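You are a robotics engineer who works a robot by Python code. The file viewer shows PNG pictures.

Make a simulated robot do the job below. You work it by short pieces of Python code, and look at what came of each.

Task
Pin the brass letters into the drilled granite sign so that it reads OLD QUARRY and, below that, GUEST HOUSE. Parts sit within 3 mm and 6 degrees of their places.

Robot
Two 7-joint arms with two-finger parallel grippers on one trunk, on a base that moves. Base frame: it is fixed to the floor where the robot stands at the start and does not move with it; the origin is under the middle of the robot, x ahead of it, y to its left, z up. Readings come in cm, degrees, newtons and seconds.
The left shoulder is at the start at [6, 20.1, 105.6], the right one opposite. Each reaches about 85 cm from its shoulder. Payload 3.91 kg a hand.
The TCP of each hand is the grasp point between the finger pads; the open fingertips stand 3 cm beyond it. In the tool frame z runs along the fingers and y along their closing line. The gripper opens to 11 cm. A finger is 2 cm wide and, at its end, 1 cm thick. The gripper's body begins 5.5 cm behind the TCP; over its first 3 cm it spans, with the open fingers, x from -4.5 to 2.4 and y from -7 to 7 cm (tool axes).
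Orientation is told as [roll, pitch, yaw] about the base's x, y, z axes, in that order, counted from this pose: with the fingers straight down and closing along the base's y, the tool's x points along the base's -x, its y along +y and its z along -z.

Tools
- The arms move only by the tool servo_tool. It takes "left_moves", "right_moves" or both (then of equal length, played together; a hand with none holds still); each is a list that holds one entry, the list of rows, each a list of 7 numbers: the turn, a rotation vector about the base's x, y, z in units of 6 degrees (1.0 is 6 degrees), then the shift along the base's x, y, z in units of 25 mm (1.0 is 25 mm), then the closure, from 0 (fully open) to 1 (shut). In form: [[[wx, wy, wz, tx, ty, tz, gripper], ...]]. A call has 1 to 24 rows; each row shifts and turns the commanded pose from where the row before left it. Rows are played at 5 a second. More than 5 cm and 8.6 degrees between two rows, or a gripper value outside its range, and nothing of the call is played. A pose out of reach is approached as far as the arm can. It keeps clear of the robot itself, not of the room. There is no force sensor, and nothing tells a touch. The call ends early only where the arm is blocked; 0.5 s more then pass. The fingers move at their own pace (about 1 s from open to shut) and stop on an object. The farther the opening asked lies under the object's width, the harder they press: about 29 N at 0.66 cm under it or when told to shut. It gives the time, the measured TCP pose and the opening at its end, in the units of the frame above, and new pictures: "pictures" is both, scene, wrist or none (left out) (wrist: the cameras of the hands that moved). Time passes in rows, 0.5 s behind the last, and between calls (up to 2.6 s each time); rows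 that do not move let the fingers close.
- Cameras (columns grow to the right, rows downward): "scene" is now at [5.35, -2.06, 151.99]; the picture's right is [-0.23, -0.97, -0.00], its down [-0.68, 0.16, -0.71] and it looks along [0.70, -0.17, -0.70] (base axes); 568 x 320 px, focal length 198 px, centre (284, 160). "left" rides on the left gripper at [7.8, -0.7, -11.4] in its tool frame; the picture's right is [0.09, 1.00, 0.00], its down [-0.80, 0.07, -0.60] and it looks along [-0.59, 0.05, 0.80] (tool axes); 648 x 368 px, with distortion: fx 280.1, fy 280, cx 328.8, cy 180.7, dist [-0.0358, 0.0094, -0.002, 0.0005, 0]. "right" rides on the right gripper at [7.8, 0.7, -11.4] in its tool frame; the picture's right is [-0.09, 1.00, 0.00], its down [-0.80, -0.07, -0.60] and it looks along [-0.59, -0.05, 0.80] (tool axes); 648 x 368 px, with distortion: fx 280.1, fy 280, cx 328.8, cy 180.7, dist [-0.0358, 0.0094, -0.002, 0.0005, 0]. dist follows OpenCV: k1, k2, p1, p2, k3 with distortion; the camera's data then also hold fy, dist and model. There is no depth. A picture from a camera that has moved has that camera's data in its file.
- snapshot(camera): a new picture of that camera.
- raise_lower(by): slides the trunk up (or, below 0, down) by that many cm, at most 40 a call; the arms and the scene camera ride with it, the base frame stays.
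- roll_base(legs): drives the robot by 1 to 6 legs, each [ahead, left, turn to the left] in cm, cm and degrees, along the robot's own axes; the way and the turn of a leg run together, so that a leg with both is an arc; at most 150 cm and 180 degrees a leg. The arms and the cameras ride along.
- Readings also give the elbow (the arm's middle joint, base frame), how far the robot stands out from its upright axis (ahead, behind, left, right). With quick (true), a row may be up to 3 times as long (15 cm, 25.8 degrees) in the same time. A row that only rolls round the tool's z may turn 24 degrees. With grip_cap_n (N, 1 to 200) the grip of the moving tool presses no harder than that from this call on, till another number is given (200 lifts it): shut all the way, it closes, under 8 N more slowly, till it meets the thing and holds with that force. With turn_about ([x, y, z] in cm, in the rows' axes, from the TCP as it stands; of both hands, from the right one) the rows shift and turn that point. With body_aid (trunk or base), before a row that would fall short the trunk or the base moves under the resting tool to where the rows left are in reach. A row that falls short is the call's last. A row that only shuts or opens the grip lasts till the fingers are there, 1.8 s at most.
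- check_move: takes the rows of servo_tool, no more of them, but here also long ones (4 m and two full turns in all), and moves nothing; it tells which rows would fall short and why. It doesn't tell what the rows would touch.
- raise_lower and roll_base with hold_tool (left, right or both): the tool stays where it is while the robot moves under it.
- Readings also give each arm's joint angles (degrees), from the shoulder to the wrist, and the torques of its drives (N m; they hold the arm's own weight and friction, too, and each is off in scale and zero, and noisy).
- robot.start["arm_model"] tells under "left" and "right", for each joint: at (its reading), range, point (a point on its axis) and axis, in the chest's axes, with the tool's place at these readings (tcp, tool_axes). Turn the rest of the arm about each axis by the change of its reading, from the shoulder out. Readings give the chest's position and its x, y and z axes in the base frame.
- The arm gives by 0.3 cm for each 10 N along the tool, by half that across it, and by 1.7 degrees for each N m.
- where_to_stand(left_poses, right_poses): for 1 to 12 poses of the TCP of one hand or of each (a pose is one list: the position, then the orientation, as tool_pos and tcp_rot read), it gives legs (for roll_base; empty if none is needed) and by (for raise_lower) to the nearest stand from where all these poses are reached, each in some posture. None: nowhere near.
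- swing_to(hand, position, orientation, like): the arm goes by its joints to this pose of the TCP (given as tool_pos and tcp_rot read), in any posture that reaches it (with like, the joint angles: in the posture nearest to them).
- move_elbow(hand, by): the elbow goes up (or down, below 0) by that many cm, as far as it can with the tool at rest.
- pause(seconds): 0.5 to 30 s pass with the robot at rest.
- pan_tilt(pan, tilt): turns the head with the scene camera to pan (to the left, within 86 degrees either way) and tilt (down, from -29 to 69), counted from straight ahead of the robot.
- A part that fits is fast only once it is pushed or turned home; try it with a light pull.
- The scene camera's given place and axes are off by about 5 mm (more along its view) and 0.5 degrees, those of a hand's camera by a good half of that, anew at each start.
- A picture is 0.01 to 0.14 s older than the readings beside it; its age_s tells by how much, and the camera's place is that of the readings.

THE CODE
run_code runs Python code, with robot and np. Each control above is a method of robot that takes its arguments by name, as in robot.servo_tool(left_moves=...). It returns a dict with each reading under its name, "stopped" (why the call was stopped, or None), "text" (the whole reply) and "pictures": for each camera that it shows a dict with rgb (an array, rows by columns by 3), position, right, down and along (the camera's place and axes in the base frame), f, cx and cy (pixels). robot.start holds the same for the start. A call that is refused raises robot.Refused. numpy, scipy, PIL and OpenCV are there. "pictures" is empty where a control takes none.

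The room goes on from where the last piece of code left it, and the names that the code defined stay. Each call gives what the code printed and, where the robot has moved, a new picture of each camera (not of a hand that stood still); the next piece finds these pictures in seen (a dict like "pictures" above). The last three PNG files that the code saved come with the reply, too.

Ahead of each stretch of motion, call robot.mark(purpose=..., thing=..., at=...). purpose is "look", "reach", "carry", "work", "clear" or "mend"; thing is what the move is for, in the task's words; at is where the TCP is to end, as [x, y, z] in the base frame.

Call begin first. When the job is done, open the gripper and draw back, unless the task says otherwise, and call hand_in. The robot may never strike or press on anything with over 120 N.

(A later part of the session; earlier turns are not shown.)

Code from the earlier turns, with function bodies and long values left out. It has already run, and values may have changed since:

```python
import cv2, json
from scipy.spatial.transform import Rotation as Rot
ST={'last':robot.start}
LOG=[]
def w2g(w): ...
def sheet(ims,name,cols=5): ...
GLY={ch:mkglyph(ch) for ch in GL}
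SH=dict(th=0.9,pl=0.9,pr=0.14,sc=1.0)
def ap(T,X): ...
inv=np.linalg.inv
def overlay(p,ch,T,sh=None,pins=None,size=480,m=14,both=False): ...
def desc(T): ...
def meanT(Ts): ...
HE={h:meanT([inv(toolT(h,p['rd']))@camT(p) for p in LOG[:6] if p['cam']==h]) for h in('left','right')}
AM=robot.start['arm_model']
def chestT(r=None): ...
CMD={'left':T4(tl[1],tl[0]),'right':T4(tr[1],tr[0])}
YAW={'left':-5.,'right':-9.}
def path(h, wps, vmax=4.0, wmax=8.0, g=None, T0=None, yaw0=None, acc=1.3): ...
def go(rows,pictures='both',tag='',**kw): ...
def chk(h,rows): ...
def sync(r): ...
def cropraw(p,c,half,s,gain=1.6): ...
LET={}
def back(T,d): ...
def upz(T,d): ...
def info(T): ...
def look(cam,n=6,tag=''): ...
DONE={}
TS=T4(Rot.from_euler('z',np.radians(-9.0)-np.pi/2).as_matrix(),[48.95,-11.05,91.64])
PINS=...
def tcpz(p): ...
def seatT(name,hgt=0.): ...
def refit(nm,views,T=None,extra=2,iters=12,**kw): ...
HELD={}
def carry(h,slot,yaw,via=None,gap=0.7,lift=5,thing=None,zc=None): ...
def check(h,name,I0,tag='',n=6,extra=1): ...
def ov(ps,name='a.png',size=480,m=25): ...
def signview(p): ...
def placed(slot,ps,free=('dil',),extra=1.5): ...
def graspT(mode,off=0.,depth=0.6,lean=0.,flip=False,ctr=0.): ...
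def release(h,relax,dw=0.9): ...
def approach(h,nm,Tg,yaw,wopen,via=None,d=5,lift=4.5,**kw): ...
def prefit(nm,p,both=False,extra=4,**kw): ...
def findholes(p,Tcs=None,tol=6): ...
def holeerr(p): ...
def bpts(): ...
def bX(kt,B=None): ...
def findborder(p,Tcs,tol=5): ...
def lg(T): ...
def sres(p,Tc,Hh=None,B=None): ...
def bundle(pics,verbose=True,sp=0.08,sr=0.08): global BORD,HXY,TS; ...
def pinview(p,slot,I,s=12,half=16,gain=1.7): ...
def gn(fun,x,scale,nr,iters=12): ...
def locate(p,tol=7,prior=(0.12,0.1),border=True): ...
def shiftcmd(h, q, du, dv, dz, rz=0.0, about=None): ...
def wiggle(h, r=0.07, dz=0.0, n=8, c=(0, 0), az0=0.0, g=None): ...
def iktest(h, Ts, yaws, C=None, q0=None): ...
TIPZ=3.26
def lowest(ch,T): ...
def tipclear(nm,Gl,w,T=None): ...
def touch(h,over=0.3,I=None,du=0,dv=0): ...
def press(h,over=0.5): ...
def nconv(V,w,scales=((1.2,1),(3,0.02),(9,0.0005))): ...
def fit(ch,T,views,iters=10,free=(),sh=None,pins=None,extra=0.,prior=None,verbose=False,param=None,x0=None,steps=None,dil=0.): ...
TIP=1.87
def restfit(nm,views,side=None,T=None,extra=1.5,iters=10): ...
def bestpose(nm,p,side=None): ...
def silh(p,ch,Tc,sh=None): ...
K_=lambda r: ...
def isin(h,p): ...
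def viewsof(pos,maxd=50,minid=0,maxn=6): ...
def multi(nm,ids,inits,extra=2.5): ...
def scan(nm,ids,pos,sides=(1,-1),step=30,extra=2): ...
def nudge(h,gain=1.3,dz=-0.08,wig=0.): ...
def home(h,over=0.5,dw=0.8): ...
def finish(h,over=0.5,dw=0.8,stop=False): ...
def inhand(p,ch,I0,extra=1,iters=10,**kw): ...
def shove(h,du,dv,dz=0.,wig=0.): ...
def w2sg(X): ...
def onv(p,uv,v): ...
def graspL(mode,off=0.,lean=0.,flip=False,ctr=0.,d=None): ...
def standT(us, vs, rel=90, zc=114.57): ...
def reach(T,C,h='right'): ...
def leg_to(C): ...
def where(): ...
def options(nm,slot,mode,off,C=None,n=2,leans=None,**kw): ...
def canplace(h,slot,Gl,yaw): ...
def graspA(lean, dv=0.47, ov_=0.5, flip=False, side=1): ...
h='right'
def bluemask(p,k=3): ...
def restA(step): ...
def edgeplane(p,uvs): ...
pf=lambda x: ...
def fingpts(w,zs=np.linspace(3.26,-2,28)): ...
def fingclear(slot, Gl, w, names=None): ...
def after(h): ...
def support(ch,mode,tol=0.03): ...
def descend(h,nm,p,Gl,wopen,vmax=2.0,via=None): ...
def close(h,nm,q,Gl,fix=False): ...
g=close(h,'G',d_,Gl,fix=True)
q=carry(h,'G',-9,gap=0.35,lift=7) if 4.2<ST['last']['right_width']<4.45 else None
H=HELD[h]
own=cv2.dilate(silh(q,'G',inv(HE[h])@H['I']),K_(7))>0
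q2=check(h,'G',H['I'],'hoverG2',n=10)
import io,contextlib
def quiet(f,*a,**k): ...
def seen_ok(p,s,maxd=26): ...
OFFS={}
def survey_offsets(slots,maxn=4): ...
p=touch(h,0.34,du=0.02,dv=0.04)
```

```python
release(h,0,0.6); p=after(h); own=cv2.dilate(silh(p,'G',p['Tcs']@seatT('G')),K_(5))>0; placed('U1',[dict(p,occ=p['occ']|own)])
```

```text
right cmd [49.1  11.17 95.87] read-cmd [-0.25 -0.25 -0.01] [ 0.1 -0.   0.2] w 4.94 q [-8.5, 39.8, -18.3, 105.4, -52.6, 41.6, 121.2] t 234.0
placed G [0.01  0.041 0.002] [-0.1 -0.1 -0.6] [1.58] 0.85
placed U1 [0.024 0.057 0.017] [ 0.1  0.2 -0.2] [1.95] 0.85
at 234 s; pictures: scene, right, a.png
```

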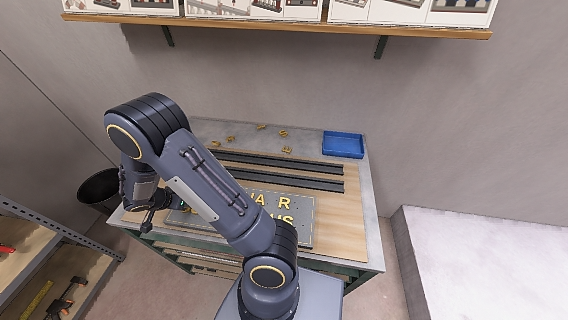

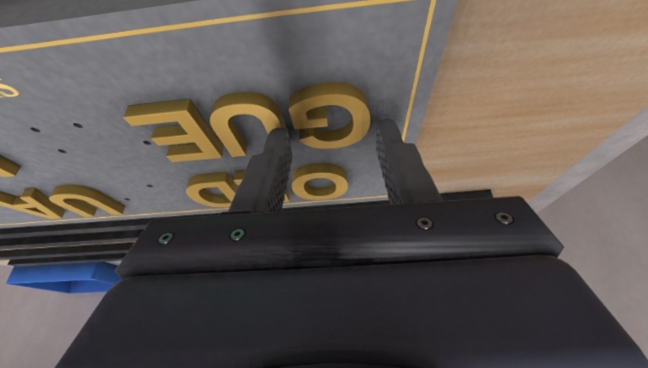

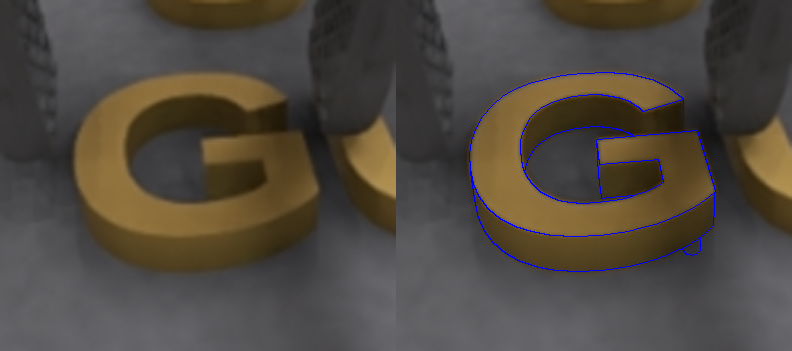

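```python
for nm in('S2','Y','R2','O2','T','Q','E2'): print(nm,w2sg(LET[nm][:3,3]),desc(LET[nm]),round(lowest(nm[0],LET[nm]),2))
ims=[]
for nm in('Y','R2','O2','E2'):
    vs=viewsof(LET[nm][:3,3],maxd=40,maxn=4,minid=205); print(nm,[(p['id'],p['tag']) for p in vs])
    f=refit(nm,vs,extra=3,iters=14); LET[nm]=f['T']; print(round(lowest(nm[0],LET[nm]),2)); ims+=[overlay(p,nm[0],f['T'],size=300,both=True,m=12) for p in vs[:3]]+[np.zeros((5,5,3),np.uint8)]*(3-len(vs[:3]))
sheet(ims,'a.png',3)
```

```text
S2 [[ 7.8 48.5 89.7]] pos [ 95.53 -26.22  89.65] upaz -139.9 tilt 0.2 toward 130 87.74
Y [[-5.8 52.9 89.5]] pos [102.  -13.5  89.5] upaz 89.5 tilt 17.9 toward 30 87.78
R2 [[-19.4  40.   89.7]] pos [91.42  1.97 89.69] upaz 3.7 tilt 19.0 toward 37 87.85
O2 [[-26.2  34.5  90.1]] pos [87.06  9.49 90.1 ] upaz 97.4 tilt 17.1 toward 37 87.67
T [[-37.3  31.4  90.4]] pos [85.73 20.97 90.43] upaz 89.9 tilt 31.2 toward -8 88.79
Q [[-46.6  34.3  89.9]] pos [89.99 29.71 89.85] upaz -90.7 tilt 27.1 toward 79 87.57
E2 [[11.4 37.5 87.5]] pos [ 84.18 -28.08  87.5 ] upaz -112.1 tilt 178.5 toward 15 87.42
Y [(223, 'graspU3'), (220, 'preU3')]
Y pos [102.09 -13.77  89.28] upaz 90.3 tilt 17.5 toward 30 [1.88 2.21]
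87.56
R2 [(223, 'graspU3'), (220, 'preU3'), (239, 'downG'), (236, 'preG')]
R2 pos [91.28  1.7  89.87] upaz 3.2 tilt 20.3 toward 40 [3.45 6.23 3.99 3.96]
88.04
O2 [(220, 'preU3')]
O2 pos [87.88  9.1  89.47] upaz 86.1 tilt 36.1 toward -33 [3.67]
87.39
E2 [(239, 'downG'), (236, 'preG')]
E2 pos [ 84.11 -28.11  87.79] upaz -111.7 tilt 179.6 toward 11 [3.38 3.56]
87.77
at 234 s; pictures: a.png
```

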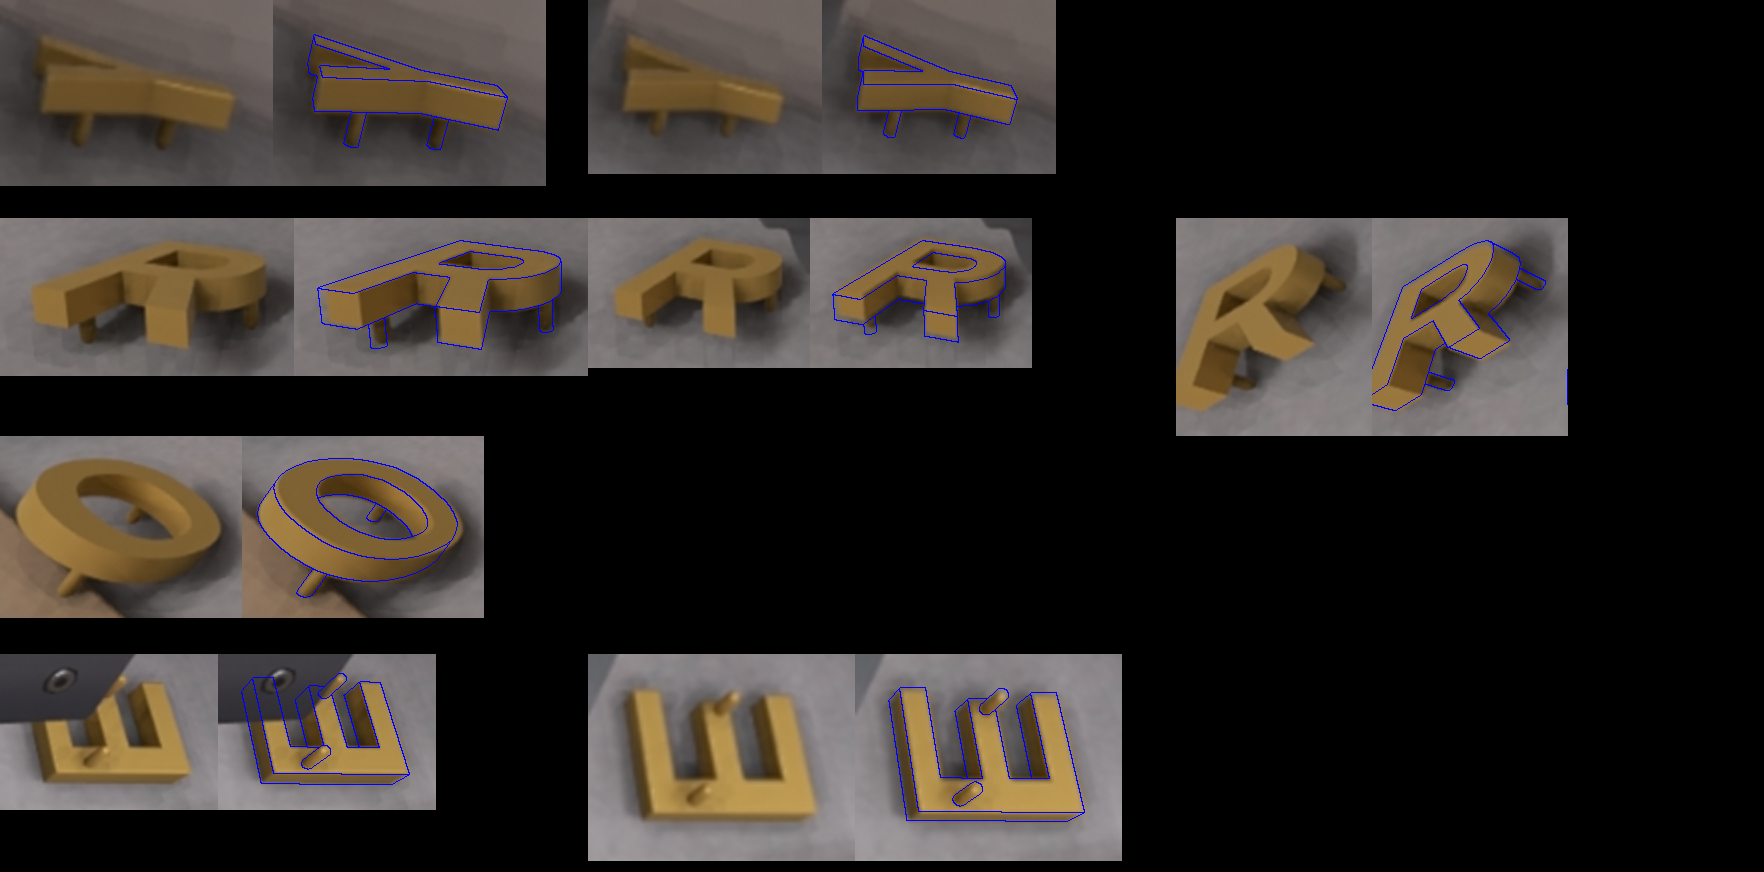

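```python
vs=viewsof(LET['O2'][:3,3],maxd=45,maxn=4); print([(p['id'],p['tag']) for p in vs])
f=refit('O2',vs,extra=3,iters=14); LET['O2']=f['T']; print(lowest('O',f['T']),w2sg(ap(f['T'],np.c_[PINS['O'],[-TIP]*2])))
ims=[overlay(p,'O',f['T'],size=300,both=True,m=12) for p in vs[:3]]
for nm in('T','Q'):
    vs=viewsof(LET[nm][:3,3],maxd=45,maxn=3); print([(p['id'],p['tag']) for p in vs]); ims+=[overlay(p,nm[0],LET[nm],size=300,both=True,m=12) for p in vs[:3]]+[np.zeros((5,5,3),np.uint8)]*(3-len(vs[:3]))
sheet(ims,'a.png',3)
for us in(-24,-30):
    C=standT(us,-18.3); print('stand',us)
    options('R2','R1',90,0.7,C,n=1); options('O2','O2',90,0,C,n=1); options('T','T',90,0,C,n=1); options('Q','Q',52,0,C,n=1)
    for fl in(False,True): qq,D=reach(TS@seatT('S1')@graspL(90,0,27,fl),C); print('  S place',fl,'%.1f'%D,None if qq is None else np.round(qq))
```

```text
[(220, 'preU3'), (163, 'pressL'), (151, 'hoverL'), (142, 'pressD')]
O2 pos [87.75  8.71 89.77] upaz 84.2 tilt 36.8 toward -31 [2.8  5.45 7.71 7.63]
87.62605104977325 [[-24.6  32.8  88.9]
 [-27.3  35.7  87.7]]
[(10, 'survey2')]
[(117, 'graspE1'), (114, 'preE1')]
stand -24
  R2 mode 90 lean 0 flip False [91.91  2.97 92.21] swing [-13.   15.6] yaw -85.1 D 63.4 [26. 88. 79.] | place D 41.1 [102.  49.  -2.] yaw -99
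  R2 mode 90 lean 0 flip True [91.91  2.97 92.21] swing [-13.   15.6] yaw 94.9 D 63.4 [ 26.  89. -98.] | place D 41.1 [102.  60. 168.] yaw 81
  O2 mode 90 lean -9 flip False [88.89  7.86 92.01] swing [19.2 22.3] yaw -2.0 D 63.8 [ 22. 100. -11.] | place D 32.7 [120.  34. -23.] yaw -99
  O2 mode 90 lean -9 flip True [88.89  7.86 92.01] swing [19.2 22.3] yaw 178.0 D 63.8 [ 22. 100. 168.] | place D 32.7 [120.  34. 157.] yaw 81
  T mode 90 lean 0 flip False [87.08 20.78 92.68] swing [ 4.4 30.9] yaw 1.3 D 63.3 [ 26. 103.   2.] | place D 25.8 [133.  30. -11.] yaw -99
  T mode 90 lean 0 flip True [87.08 20.78 92.68] swing [ 4.4 30.9] yaw -178.7 D 63.3 [  26.  106. -167.] | place D 25.8 [133.  31. 168.] yaw 81
  Q mode 52 lean 0 flip False [90.22 30.88 92.2 ] swing [-26.5   5.3] yaw 140.2 D 62.6 [  31.   88. -109.] | place D 30.5 [ 124.  -31. -129.] yaw -137
  Q mode 52 lean 0 flip True [90.22 30.88 92.2 ] swing [-26.5   5.3] yaw -39.8 D 62.6 [31. 86. 67.] | place D 30.5 [ 124.   30. -124.] yaw 43
  S place False 30.7 [125.  28. -30. 124.  49.  62. -15.]
  S place True 30.7 [125.  28. -30. 124.  49.  62. 165.]
stand -30
  R2 mode 90 lean 0 flip False [91.91  2.97 92.21] swing [-13.   15.6] yaw -85.1 D 63.5 [  25.  -90. -117.] | place D 46.2 [89. 60. -7.] yaw -99
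  R2 mode 90 lean 0 flip True [91.91  2.97 92.21] swing [-13.   15.6] yaw 94.9 D 63.5 [  25.   88. -104.] | place D 46.2 [ 89.  68. 168.] yaw 81
  O2 mode 90 lean -12 flip False [88.79  7.86 92.06] swing [19.1 19.3] yaw -2.5 D 63.4 [ 25.  97. -17.] | place D 37.0 [111.  40. -27.] yaw -99
  O2 mode 90 lean -12 flip True [88.79  7.86 92.06] swing [19.1 19.3] yaw 177.5 D 63.4 [ 25.  98. 161.] | place D 37.0 [111.  40. 153.] yaw 81
  T mode 90 lean 0 flip False [87.08 20.78 92.68] swing [ 4.4 30.9] yaw 1.3 D 62.3 [ 33. 100.  -4.] | place D 30.9 [123.  39. -17.] yaw -99
  T mode 90 lean 0 flip True [87.08 20.78 92.68] swing [ 4.4 30.9] yaw -178.7 D 62.3 [  33.  106. -168.] | place D 30.9 [123.  39. 163.] yaw 81
  Q mode 52 lean 0 flip False [90.22 30.88 92.2 ] swing [-26.5   5.3] yaw 140.2 D 59.7 [  47.   80. -109.] | place D 34.8 [ 115.  -38. -137.] yaw -137
  Q mode 52 lean 0 flip True [90.22 30.88 92.2 ] swing [-26.5   5.3] yaw -39.8 D 59.7 [47. 77. 66.] | place D 34.8 [ 116.   37. -135.] yaw 43
  S place False 36.0 [125.  37. -39. 113.  50.  72. -18.]
  S place True 36.0 [125.  37. -39. 113.  50.  72. 162.]
at 234 s; pictures: a.png
```

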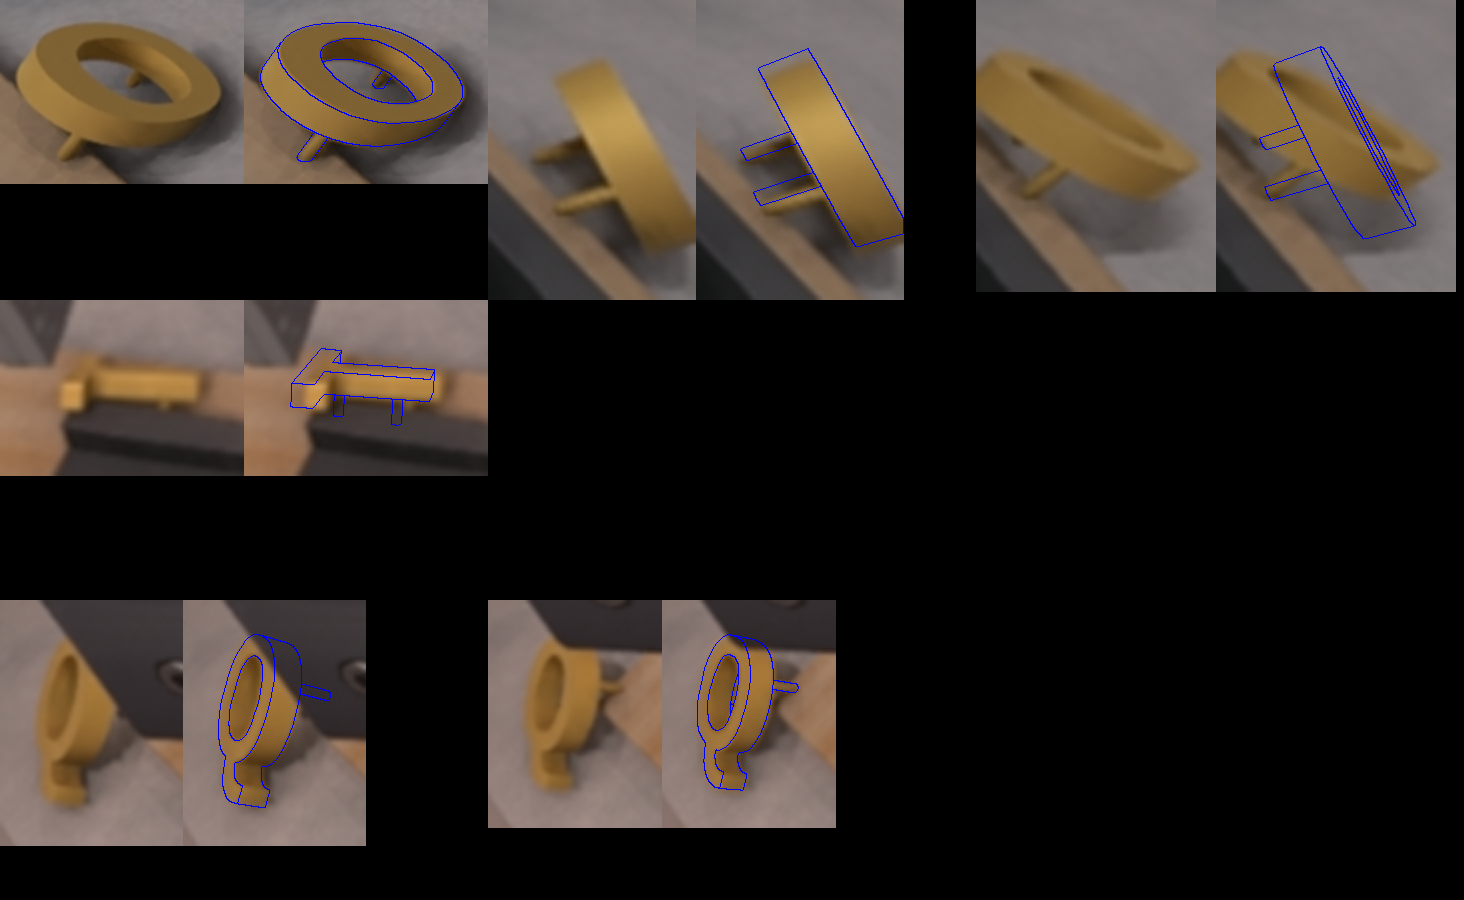

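```python
f=refit('O2',[LOG[220],LOG[163]],extra=1,iters=10); LET['O2']=f['T']
Gl=graspL(90,0,27,True); Tg=LET['S2']@Gl; Tp=TS@seatT('S1')@Gl
iktest(h,[upz(CMD[h],5),back(Tg,5),Tg,upz(Tg,7),upz(Tp,4),Tp],[-9,-50,-50,-50,81,81])
t=chk(h,path(h,[(upz(CMD[h],5),),(back(Tg,5),-50),(Tg,-50),(upz(Tg,7),-50),(upz(Tp,4),81),(Tp,81)])); print(t)
if t.startswith('every'):
    pre=approach(h,'S2',Tg,-50,6.2,lift=5)
    prefit('S2',pre,both=True); print(lowest('S',LET['S2'])); ov([pre],size=600)
```

```text
O2 pos [87.75  8.7  89.76] upaz 87.2 tilt 37.4 toward -31 [2.68 5.49]
   [ 49.1   11.17 100.87] swing [ -3.7 -23.8] yaw -9.9 [ -9.  33. -16. 104. -49.  49. 115.] err 0.00
   [ 93.41 -23.7   96.62] swing [-20.8 -17.5] yaw -49.9 [ 61.  54. -16.  38. -20.  57.  67.] err 0.02
   [ 94.88 -25.45  92.17] swing [-20.8 -17.5] yaw -49.9 [ 64.  62. -15.  29. -19.  57.  66.] err 0.00
   [ 94.88 -25.45  99.17] swing [-20.8 -17.5] yaw -49.9 [ 63.  55. -15.  30. -19.  62.  63.] err 0.01
   [47.09 -3.75 98.84] swing [26.7 -4.2] yaw 81.0 [ 76.   9.  39. 140.  -5.   3. -46.] err 0.01
   [47.09 -3.75 94.84] swing [26.7 -4.2] yaw 81.0 [ 61.  18.  20. 140.  -9.  -7. -45.] err 0.00
every row is in reach
18 every row is in reach
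right cmd [ 93.41 -23.7   96.62] read-cmd [-0.14 -0.19 -0.06] [-0.   0.2  0.2] w 6.22 q [60.1, 52.9, -17.2, 39.7, -19.8, 56.5, 67.0] t 238.1
S2 pos [ 95.61 -26.38  89.62] upaz -139.6 tilt 0.4 toward 145 [1.72]
S2 pos [ 95.42 -26.25  89.63] upaz 41.1 tilt 3.1 toward 177 [4.19]
87.71185590406434
at 238 s; pictures: scene, right, a.png
```

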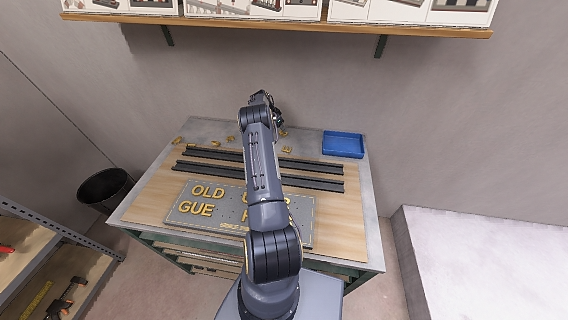

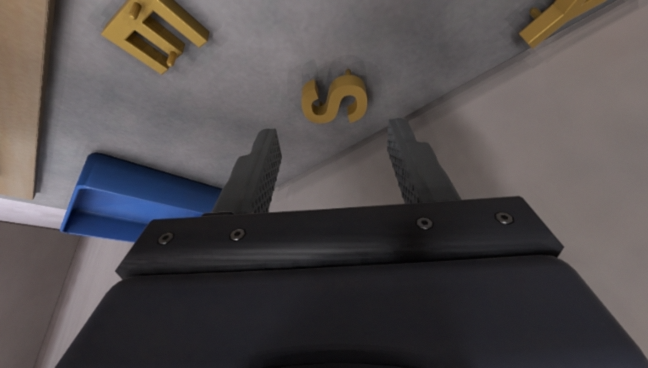

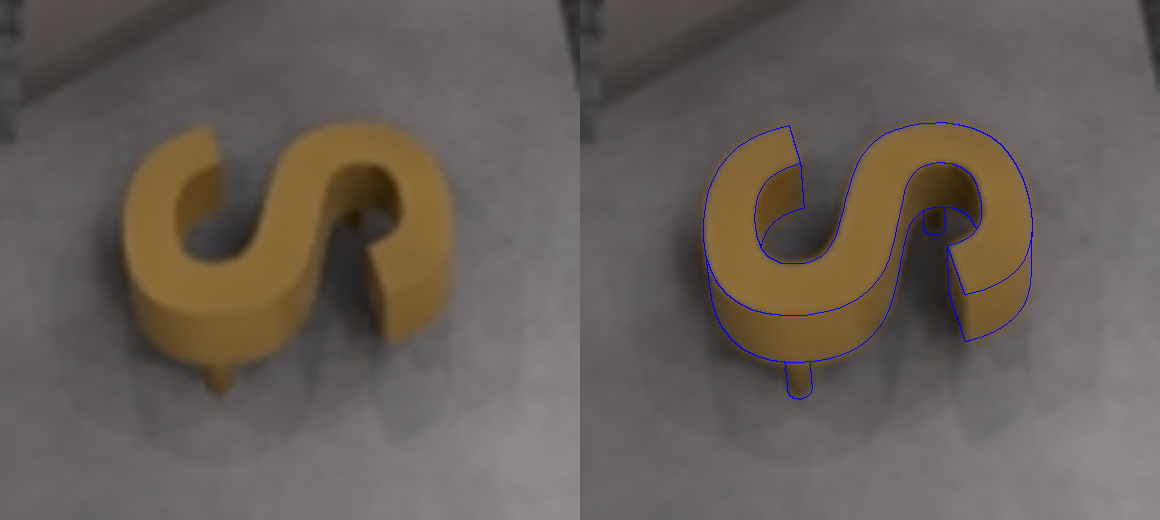

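```python
def pick(h,nm,pre,Gl,wopen,tol=0.1,**kw):
    d_=descend(h,nm,pre,Gl,wopen,**kw)
    if d_ is None: return None
    e=Gl@d_['I']; a=np.degrees(np.linalg.norm(lg(e)[3:]))
    if a>6 or np.linalg.norm(e[:3,3])>0.45: ov([d_],size=500); print('far off, not closing'); globals()['dd']=d_; return None
    return close(h,nm,d_,Gl,fix=np.abs(e[:3,3]).max()>tol)
g=pick(h,'S2',pre,Gl,5.3)
q=carry(h,'S1',81,gap=0.35,lift=7) if g is not None and 4.4<ST['last']['right_width']<4.7 else None
if q is not None: ov([g,q],size=440)
```

```text
grasp [ 95.14 -25.54  92.18] swing [-20.8 -18. ] yaw -49.8
right cmd [ 95.14 -25.54  92.18] read-cmd [-0.05 -0.09 -0.12] [-0.1  0.   0. ] w 5.32 q [64.1, 60.8, -16.5, 30.9, -18.5, 55.7, 65.6] t 239.6
off plan [0.09 0.02 0.07] [ 0.2 -0.2  0.1] [1.61] tip corners [[0.32, -0.02, -0.9], [-1.46, -0.02, 0.02]]
right cmd [ 95.14 -25.54  92.18] read-cmd [-0.11 -0.15 -0.07] [-0.2  0.1 -0. ] w 4.52 q [64.0, 60.9, -16.6, 30.8, -18.5, 55.8, 65.6] t 241.4
in hand off plan [0.13 0.01 0.11] [-0.  -0.1  0.2] [1.68] tip corners [[0.28, -0.01, -0.94], [-1.5, -0.01, -0.03]]
hover [47.1  -3.62 96.09] swing [26.7 -4.3] yaw 80.9
23 every row is in reach
right cmd [47.1  -3.62 96.09] read-cmd [-0.19 -0.    0.07] [ 0.   0.1 -0.1] w 4.52 q [59.6, 14.1, 20.0, 140.3, -14.5, -4.6, -37.4] t 247.3
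holes 4 0.3 | moved in hand [ 0.03 -0.01  0.02] [ 0.2 -0.1 -0.2] [1.95]
I [ 0.34 -0.01  2.52] [ 0.2 -0.2 -0. ]
S1 tips-holes [[0.4, -0.23, 0.26], [0.39, -0.25, 0.27]] rot [ 0.1 -0.3 -0.3] above seat 1.279
sign pos [ 49.   -10.79  91.43] upaz -9.0 tilt 0.0 toward 148
at 247 s; pictures: scene, right, a.png
```

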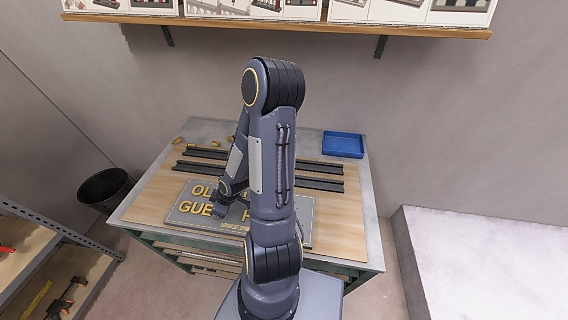

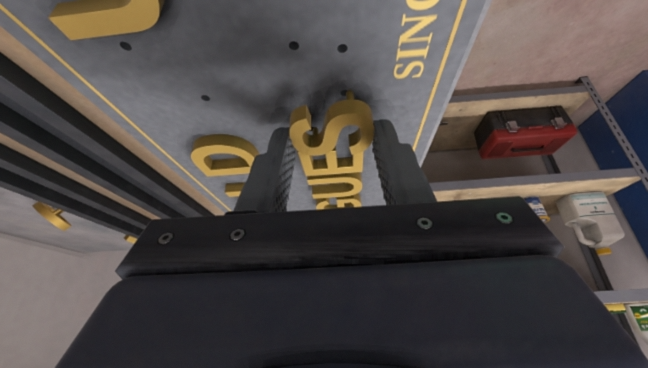

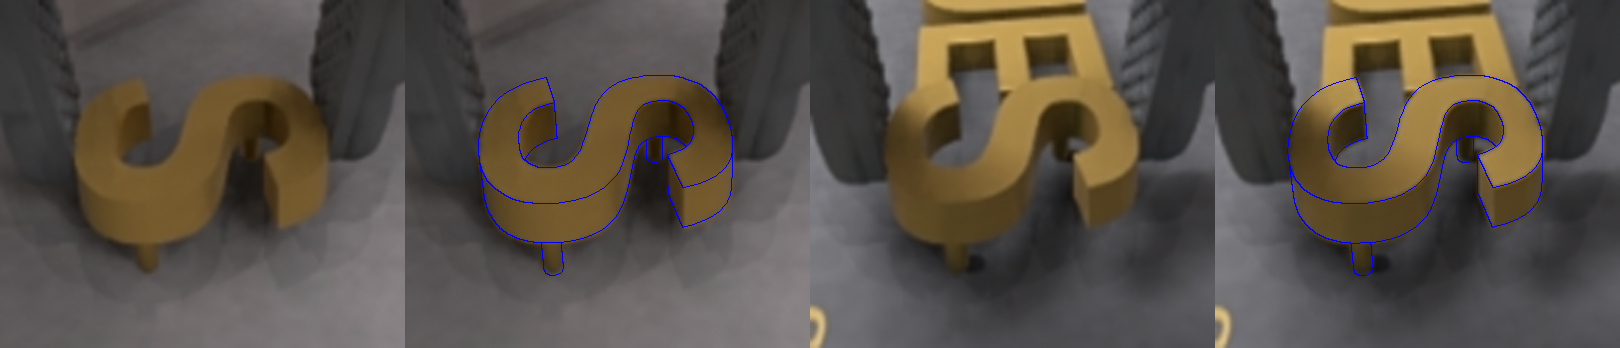

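```python
H=HELD[h]; H['I']=meanT(H['Is']); ok=finish(h,over=0.2); print(ok)
if ok: p=after(h)
```

```text
right cmd [47.4  -3.3  95.51] read-cmd [-0.14 -0.13  0.02] [ 0.2  0.2 -0.3] w 4.52 q [59.8, 16.0, 19.7, 139.5, -15.0, -5.9, -37.8] t 249.3
holes 4 0.206 | moved in hand [ 0.009 -0.002  0.007] [ 0.1 -0.2 -0.1] cost [1.91]
S1 tips-holes [[-0.03, 0.04, -0.29], [-0.03, 0.03, -0.31]] rot [-0.1  0.3 -0.2] above seat 0.709
S1 tips-holes [[-0.01, 0.05, -0.29], [-0.02, 0.03, -0.3]] rot [-0.   0.1 -0.2] above seat 0.715
force [-2.3  4.4 -4.2] tcp [-6.996 -2.863  3.973]
right cmd [47.4  -3.3  94.62] read-cmd [-0.26 -0.07  0.22] [ 0.2 -0.1 -0.3] w 4.52 q [57.7, 17.7, 17.1, 139.5, -14.4, -7.8, -38.8] t 250.5
holes 4 0.201 | moved in hand [ 0.019 -0.002  0.015] [ 0.  -0.3 -0.1] cost [1.76]
S1 tips-holes [[-0.05, 0.02, -0.98], [-0.05, 0.01, -1.0]] rot [ 0.   0.4 -0.2] above seat 0.017
S1 tips-holes [[-0.02, 0.02, -0.98], [-0.02, 0.0, -0.98]] rot [ 0.1  0.1 -0.3] above seat 0.031
force [-2.6  5.5  2.5] tcp [-7.014 -2.897  3.281]
right cmd [47.4  -3.3  94.84] read-cmd [-0.2  -0.17  0.09] [ 0.1 -0.  -0.1] w 5.33 q [58.1, 17.4, 17.5, 139.3, -14.7, -7.1, -38.7] t 251.6
True
placed S1 [-0.024  0.053  0.012] [ 0.1 -0.   0.2] [2.03] 0.85
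at 252 s; pictures: scene, right, a.png
```

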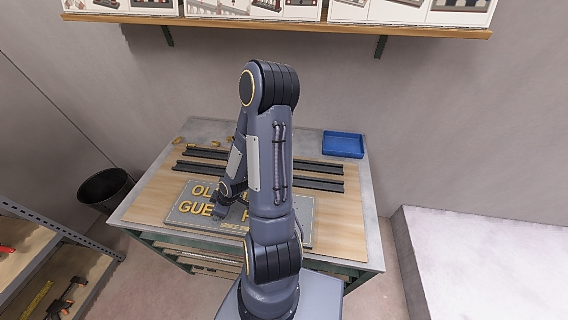

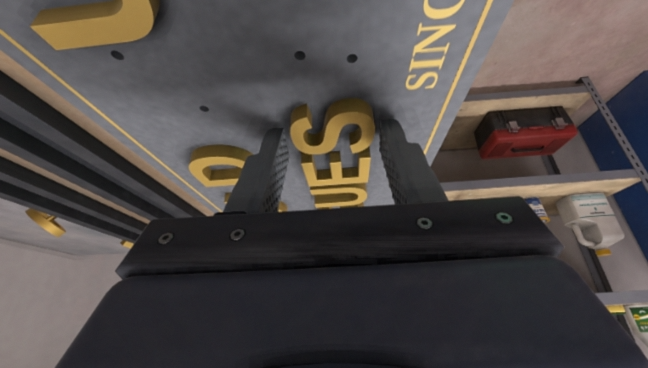

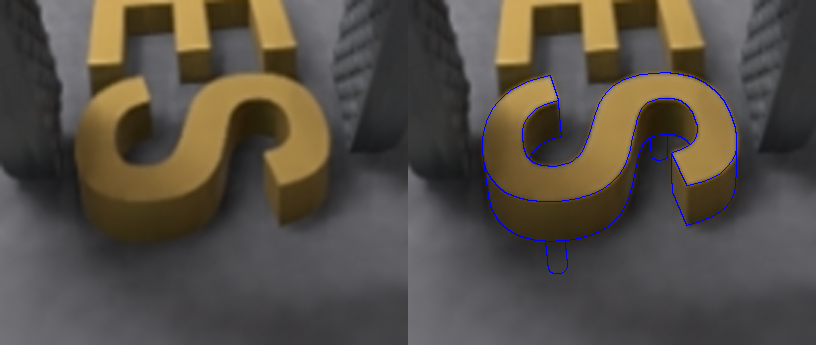

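```python
LET['Y']=upz(LET['Y'],0.15); LET['R2']=upz(LET['R2'],-0.25)
print(np.round(GLY['Y'][0],2).tolist())
def minlean(nm,mode,off,C,Dmax=63.3,ctr=0.):
    s=ap(C,AM['right']['point'][1])
    for ln in sorted(range(-55,56),key=abs):
        if np.linalg.norm(back(LET[nm]@graspL(mode,off,ln,False,ctr),20.5)[:3,3]-s)<Dmax and np.linalg.norm(back(LET[nm]@graspL(mode,off,ln,False,ctr),24)[:3,3]-s)<Dmax+.5: return ln
for us in(-4,-8,-12,-16,-20,-24,-28):
    C=standT(us,-18.3); print(us,{nm:minlean(nm,m,o,C) for nm,m,o in(('Y',90,0.78),('R2',90,.7),('O2',90,0),('T',90,0),('Q',52,0))})
for nm in('O2',):
    for m in range(40,141,10):
        w,c,hi,lo=support('O',m); ln=minlean(nm,m,0,standT(-22,-18.3)); G=graspL(m,0,ln or 0); print(m,round(w,2),hi,lo,ln,'table',tipclear(nm,G,w+.7),fingclear('O2',G,w+.6))
```

```text
[[2.07, 2.25], [1.09, 2.25], [-0.01, 0.35], [-1.09, 2.25], [-2.07, 2.25], [-0.47, -0.4], [-0.47, -2.25], [0.47, -2.25], [0.47, -0.4]]
-4 {'Y': -34, 'R2': None, 'O2': -16, 'T': -21, 'Q': None}
-8 {'Y': -34, 'R2': None, 'O2': -15, 'T': -16, 'Q': None}
-12 {'Y': -34, 'R2': None, 'O2': -13, 'T': -12, 'Q': None}
-16 {'Y': -35, 'R2': None, 'O2': -13, 'T': -9, 'Q': 28}
-20 {'Y': -37, 'R2': -10, 'O2': -13, 'T': -6, 'Q': 11}
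-24 {'Y': -40, 'R2': -4, 'O2': -13, 'T': -3, 'Q': 0}
-28 {'Y': -44, 'R2': -3, 'O2': -15, 'T': -2, 'Q': 0}
40 4.74 [-0.25  0.4 ] [-0.39  0.24] -16 table 0.5 {'H': -0.35, 'U2': -0.46}
50 4.75 [-0.32  0.33] [-0.32  0.31] -15 table 0.84 {'H': 0.05, 'U2': -0.34}
60 4.74 [-0.4   0.23] [-0.25  0.38] -14 table 0.88 {'H': 0.64, 'U2': 0.12}
70 4.7 [-0.47  0.21] [-0.21  0.47] -13 table 0.52 {'H': 1.21, 'U2': 0.7}
80 4.65 [-0.5   0.23] [-0.23  0.47] -13 table 0.21 {'H': 1.72, 'U2': 1.22, 'A': 1.63}
90 4.63 [-0.41  0.41] [-0.39  0.41] -13 table -0.05 {'U2': 1.69, 'A': 1.72}
100 4.65 [-0.23  0.5 ] [-0.46  0.28] -14 table -0.25 {'H': 1.73, 'U2': 1.66, 'A': 1.68}
110 4.7 [-0.21  0.5 ] [-0.45  0.25] -15 table -0.38 {'H': 1.22, 'U2': 1.15, 'A': 1.48}
120 4.74 [-0.23  0.43] [-0.39  0.25] -17 table -0.43 {'H': 0.66, 'U2': 0.65, 'A': 1.49}
130 4.75 [-0.3   0.32] [-0.32  0.33] -20 table -0.61 {'H': 0.07, 'U2': 0.06, 'A': 1.64}
140 4.74 [-0.4   0.24] [-0.23  0.4 ] -25 table -0.74 {'H': -0.33, 'U2': -0.44, 'A': 2.06}
at 252 s; pictures: none, as the robot has not moved
```

```python
C3=standT(-23.5,-18.4)
print(w2sg(ap(LET['Q'],np.c_[PINS['Q'],[-TIP]*2])))
for m in(35,40,45,50,55,60,65,70):
    w,c,hi,lo=support('Q',m); off=(hi.mean()+lo.mean())/2; G=graspL(m,off,0,False,c,d=0.62)
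    P=np.array([[x,s*y,TIPZ] for s in(-1,1) for x in(-1,1) for y in(w/2+.35,w/2+1.35)]); W=w2sg(ap(LET['Q']@G,P))
    # tail against the lower finger
    Pq=ap(inv(G),np.c_[GLY['Q'][0],np.zeros(len(GLY['Q'][0]))]); inpad=Pq[np.abs(Pq[:,0])<1.1]
    print(m,'w %.2f c %.2f'%(w,c),hi,lo,'ring',np.round([inpad[:,1].min(),inpad[:,1].max()],2),'table',tipclear('Q',G,w+.7),fingclear('Q',G,w-.08),fingclear('Q',G,w+.55),'D %.1f'%reach(LET['Q']@G,C3)[1],W[:4].mean(0).round(1),W[4:].mean(0).round(1))
```

```text
[[-46.8  35.9  87.6]
 [-44.7  32.6  88.8]]
35 w 4.73 c 0.01 [-0.19  0.44] [-0.46  0.19] ring [-2.37  2.37] table 0.25 {'D': 1.91, 'U3': -0.33} {'D': 1.71, 'U3': -0.46} D 63.0 [-48.3  36.6  88.3] [-44.4  31.9  90.3]
40 w 4.75 c -0.00 [-0.25  0.4 ] [-0.41  0.24] ring [-2.38  2.38] table 0.18 {'D': 2.08, 'U3': -0.23} {'D': 1.91, 'U3': -0.47} D 63.0 [-48.4  36.4  88.2] [-44.2  32.1  90.4]
45 w 4.76 c 0.00 [-0.26  0.36] [-0.36  0.26] ring [-2.38  2.38] table 0.12 {'D': 2.28, 'U3': -0.1} {'D': 2.16, 'U3': -0.32} D 63.0 [-48.6  36.2  88.1] [-44.   32.3  90.5]
50 w 4.77 c -0.00 [-0.32  0.33] [-2.44  0.31] ring [-2.38  2.38] table -0.05 {'U3': -0.34} {'U3': -0.47} D 62.7 [-49.   35.5  87.9] [-44.2  32.   90.4]
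55 w 4.95 c -0.09 [-0.36  0.29] [-2.36 -1.82] ring [-2.48  2.48] table -0.24 {'U3': -0.45} {'U3': -0.47} D 62.5 [-49.4  34.9  87.7] [-44.2  31.8  90.4]
60 w 5.12 c -0.19 [-0.4   0.23] [-2.21 -1.72] ring [-2.56  2.56] table -0.3 {'U3': -0.38} {'U3': -0.42, 'S1': 2.07} D 62.5 [-49.7  34.7  87.6] [-44.   32.   90.5]
65 w 5.28 c -0.27 [-0.44  0.2 ] [-2.09 -1.56] ring [-2.64  2.64] table -0.33 {'U3': -0.17} {'U3': -0.14, 'S1': 1.92} D 62.5 [-49.8  34.4  87.5] [-43.8  32.3  90.6]
70 w 5.41 c -0.36 [-0.47  0.21] [-1.94 -1.41] ring [-2.71  2.71] table -0.36 {'U3': 0.14} {'U3': 0.12, 'S1': 1.8} D 62.6 [-49.9  34.2  87.5] [-43.7  32.7  90.7]
at 252 s; pictures: none, as the robot has not moved
```

```python
for m in(40,45,50,55,60,65):
  for off in(0.4,0.6):
    w=4.76; G=graspL(m,off,0,False,0,d=0.62)
    Pq=ap(inv(G),np.c_[GLY['Q'][0],np.zeros(len(GLY['Q'][0]))]); inpad=Pq[np.abs(Pq[:,0])<1.2]
    print(m,off,'ring',np.round([inpad[:,1].min(),inpad[:,1].max()],2),'table',tipclear('Q',G,w+.7),fingclear('Q',G,w-.08),fingclear('Q',G,w+.55),'D %.1f'%reach(LET['Q']@G,C3)[1])
Dm=C3@inv(chestT())   # how the robot moves
for fl,y0,ys in((False,138,(-139,221)),(True,-42,(41,))):
  for y1 in ys:
    G=graspL(50,0.55,0,fl,0,d=0.62); Tg=LET['Q']@G; Tp=TS@seatT('Q')@G; print('flip',fl,y1)
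    YAW[h]+=6.3; iktest(h,[Dm@upz(CMD[h],5),back(Tg,5),Tg,upz(Tg,7),upz(Tp,4),Tp],[87,y0,y0,y0,y1,y1],C=C3); YAW[h]-=6.3
```

```text
40 0.4 ring [-2.38  2.37] table 0.29 {'D': 1.74, 'U3': 0.03} {'D': 1.56, 'U3': -0.21} D 63.1
40 0.6 ring [-2.38  2.37] table 0.35 {'D': 1.58, 'U3': 0.16} {'D': 1.4, 'U3': -0.08} D 63.1
45 0.4 ring [-2.38  2.39] table 0.22 {'D': 1.92, 'U3': 0.19} {'D': 1.79, 'U3': -0.03} D 63.1
45 0.6 ring [-2.38  2.39] table 0.28 {'D': 1.75, 'U3': 0.33} {'D': 1.6, 'U3': 0.12} D 63.2
50 0.4 ring [-2.38  2.38] table 0.17 {'D': 2.14, 'U3': 0.37} {'D': 2.05, 'U3': 0.23} D 63.1
50 0.6 ring [-2.38  2.38] table 0.21 {'D': 1.95, 'U3': 0.52} {'D': 1.85, 'U3': 0.43} D 63.2
55 0.4 ring [-2.38  2.39] table 0.12 {'D': 2.39, 'U3': 0.58} {'D': 2.33, 'U3': 0.55} D 63.2
55 0.6 ring [-2.38  2.39] table 0.16 {'D': 2.19, 'U3': 0.78} {'D': 2.13, 'U3': 0.75} D 63.3
60 0.4 ring [-2.37  2.37] table 0.09 {'U3': 0.86} {'U3': 0.85} D 63.2
60 0.6 ring [-2.37  2.37] table 0.12 {'U3': 1.06} {'U3': 1.05} D 63.3
65 0.4 ring [-2.36  2.37] table 0.06 {'U3': 1.15} {'U3': 1.15} D 63.2
65 0.6 ring [-2.36  2.37] table 0.09 {'U3': 1.35} {'U3': 1.35} D 63.4
flip False -139
   [52.87 38.74 99.78] swing [27.3 -1.3] yaw 87.3 [ 82.   8.  46. 138. -11.   5. -39.] err 0.02
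   [91.09 32.78 96.78] swing [-26.5   5.3] yaw 138.2 [  58.   66.   25.   16.  -56.  101. -110.] err 0.01
   [90.64 30.55 92.33] swing [-26.5   5.3] yaw 138.2 [  63.   65.   25.   27.  -55.   94. -105.] err 0.02
   [90.64 30.55 99.33] swing [-26.5   5.3] yaw 138.2 [  62.   58.   26.   28.  -55.   99. -107.] err 0.01
   [54.55 -7.42 98.94] swing [0. 0.] yaw -139.0 [120.   8. -14. 124.  27.  36.  66.] err 0.00
   [54.55 -7.42 94.94] swing [0. 0.] yaw -139.0 [121.  15. -11. 125.  34.  29.  60.] err 0.00
flip False 221
   [52.87 38.74 99.78] swing [27.3 -1.3] yaw 87.3 [ 82.   8.  46. 138. -11.   5. -39.] err 0.02
   [91.09 32.78 96.78] swing [-26.5   5.3] yaw 138.2 [  58.   66.   25.   16.  -56.  101. -110.] err 0.01
   [90.64 30.55 92.33] swing [-26.5   5.3] yaw 138.2 [  63.   65.   25.   27.  -55.   94. -105.] err 0.02
   [90.64 30.55 99.33] swing [-26.5   5.3] yaw 138.2 [  62.   58.   26.   28.  -55.   99. -107.] err 0.01
   [54.55 -7.42 98.94] swing [0. 0.] yaw -139.0 [ 120.    8.  -14.  124. -153.  -36. -114.] err 0.00
   [54.55 -7.42 94.94] swing [0. 0.] yaw -139.0 [ 121.   15.  -12.  125. -146.  -30. -121.] err 0.00
flip True 41
   [52.87 38.74 99.78] swing [27.3 -1.3] yaw 87.3 [ 82.   8.  46. 138. -11.   5. -39.] err 0.02
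   [91.09 32.78 96.78] swing [-26.5   5.3] yaw -41.8 [ 54.  65.  -8.  16. -25.  98.  67.] err 0.02
   [90.64 30.55 92.33] swing [-26.5   5.3] yaw -41.8 [ 55.  64.  -8.  27. -25.  89.  69.] err 0.02
   [90.64 30.55 99.33] swing [-26.5   5.3] yaw -41.8 [ 54.  57.  -8.  27. -26.  94.  67.] err 0.01
   [54.55 -7.42 98.94] swing [0. 0.] yaw 41.0 [ 124.    8.  -10.  124.   26.   36. -113.] err 0.00
   [54.55 -7.42 94.94] swing [0. 0.] yaw 41.0 [ 125.   15.   -7.  125.   32.   29. -119.] err 0.00
at 252 s; pictures: none, as the robot has not moved
```

```python
C3=standT(-24.5,-18.4); Dm=C3@inv(chestT())
Gl=graspL(48,0.55,3,True,0,d=0.66); Tg=LET['Q']@Gl; print(info(Tg),reach(Tg,C3),reach(back(Tg,5),C3))
Tpre=inv(Dm)@upz(back(Tg,3.5),2.0); print(w2sg(Tpre[:3,3]),info(Tpre))
rows=path(h,[(upz(CMD[h],5.5),),(Tpre,-48,w2g(6.2))]); t=chk(h,rows); print(len(rows),t)
x,y,hd=ST['last']['robot x, y, heading']; th=81-hd; L=leg_to(C3); print(L)
def legs2(C,a1):
    x,y,hd=ST['last']['robot x, y, heading']; h1=np.degrees(np.arctan2(C[1,0],C[0,0])); t=np.radians(h1-hd); a=np.radians(hd)
    V=np.array([[np.sin(t),np.cos(t)-1],[1-np.cos(t),np.sin(t)]])/t; p=np.array([x,y])+np.array([[np.cos(a),-np.sin(a)],[np.sin(a),np.cos(a)]])@V@[a1,0]
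    d=C[:2,:2].T@(C[:2,3]-p); return [[a1,0.,float(h1-hd)],[float(d[0]),float(d[1]),0.]]
LG=legs2(C3,16.); print(LG)
if t.startswith('every'):
    robot.mark(purpose='reach',thing='brass letter Q',at=[float(x) for x in np.round(Tg[:3,3],1)])
    r=go({h:rows},pictures='none')
    r=robot.roll_base(legs=LG); print(r['stopped']); sync(r); where(); print(info(CMD[h]))
    pre=look(h,6,'preQ'); prefit('Q',pre); print(lowest('Q',LET['Q'])); ov([pre],size=600)
```

```text
[90.57 30.59 92.33] swing [-28.6   3.1] yaw -43.2 (array([ 53.19769543,  61.22604645, -13.72352708,  33.90731911,
       -23.50007164,  83.76333335,  71.93850551]), np.float64(62.19223869493792)) (array([ 51.31891898,  60.89195162, -13.19760054,  26.87346023,
       -23.91955264,  91.6538413 ,  70.69405626]), np.float64(63.2506721217694))
[[-1.7 35.4 97.5]] [ 84.08 -14.82  97.45] swing [-28.1   6.2] yaw -49.4
22 every row is in reach
[39.41, 0.02, 6.3]
[[16.0, 0.0, 6.299999999999997], [23.36240155807168, -1.2615156461467227, 0.0]]
right cmd [ 84.08 -14.82  97.45] read-cmd [-0.07 -0.1   0.04] [-0.2  0.1 -0.1] w 6.22 q [53.6, 57.8, -5.0, 30.9, -31.2, 91.2, 72.5] t 257.0
stopped in leg 1: the robot was blocked (the scanner: something stands in the base's way); the commanded pose is now the measured one
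base [6.18, -22.48, 75.8] axis [[ 17.9 -40.3 114.7]] right shoulder [[ 13.8 -19.7 114.7]]
[ 84.66 -10.86  97.57] swing [-28.5   5.7] yaw -48.3
Q pos [89.99 29.71 89.85] upaz -90.7 tilt 27.1 toward 79 []
Traceback (most recent call last):
  File "code123", line 15, in <module>
    pre=look(h,6,'preQ'); prefit('Q',pre); print(lowest('Q',LET['Q'])); ov([pre],size=600)
                          ~~~~~~^^^^^^^^^
  File "code40", line 23, in prefit
    f=min(fs,key=lambda f:f['cost'][0]); LET[nm]=f['T']; p['fit']=f; return f
  File "code40", line 23, in <lambda>
    f=min(fs,key=lambda f:f['cost'][0]); LET[nm]=f['T']; p['fit']=f; return f
                          ~~~~~~~~~^^^
IndexError: index 0 is out of bounds for axis 0 with size 0
at 260 s; pictures: scene, right, left
```

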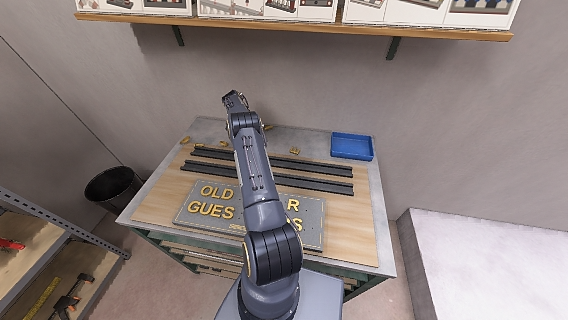

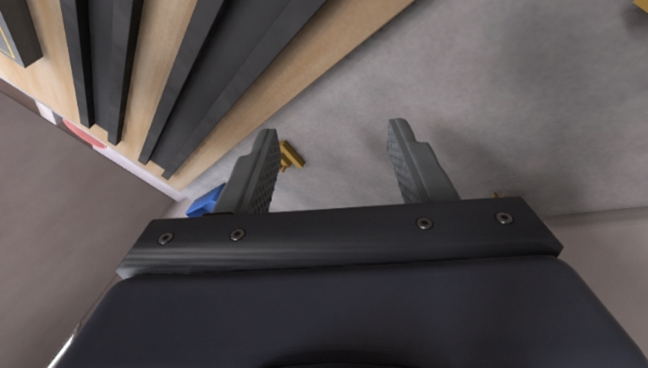

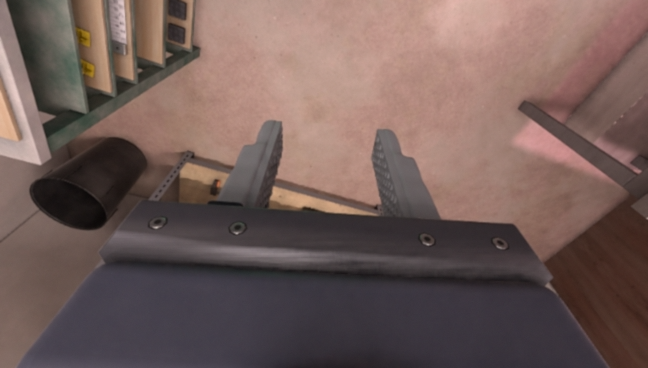

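```python
C3=standT(-24.5,-18.65); LG=legs2(C3,8.); print(LG)
robot.mark(purpose='reach',thing='brass letter Q',at=[float(x) for x in np.round(Tg[:3,3],1)])
r=robot.roll_base(legs=LG); print(r['stopped']); sync(r); where(); print(info(CMD[h]))
pre=look(h,6,'preQ')
if r['stopped'] is None: prefit('Q',pre); print(lowest('Q',LET['Q'])); ov([pre],size=600)
```

```text
[[8.0, 0.0, 5.200000000000003], [28.656818492692164, -1.2641622467809333, 0.0]]
stopped in leg 1: the robot was blocked; the commanded pose is now the measured one
base [6.26, -20.06, 77.6] axis [[ 15.4 -40.3 114.7]] right shoulder [[ 10.8 -19.9 114.7]]
[84.59 -6.08 97.73] swing [-28.5   5.1] yaw -46.9
at 264 s; pictures: scene, right, left
```

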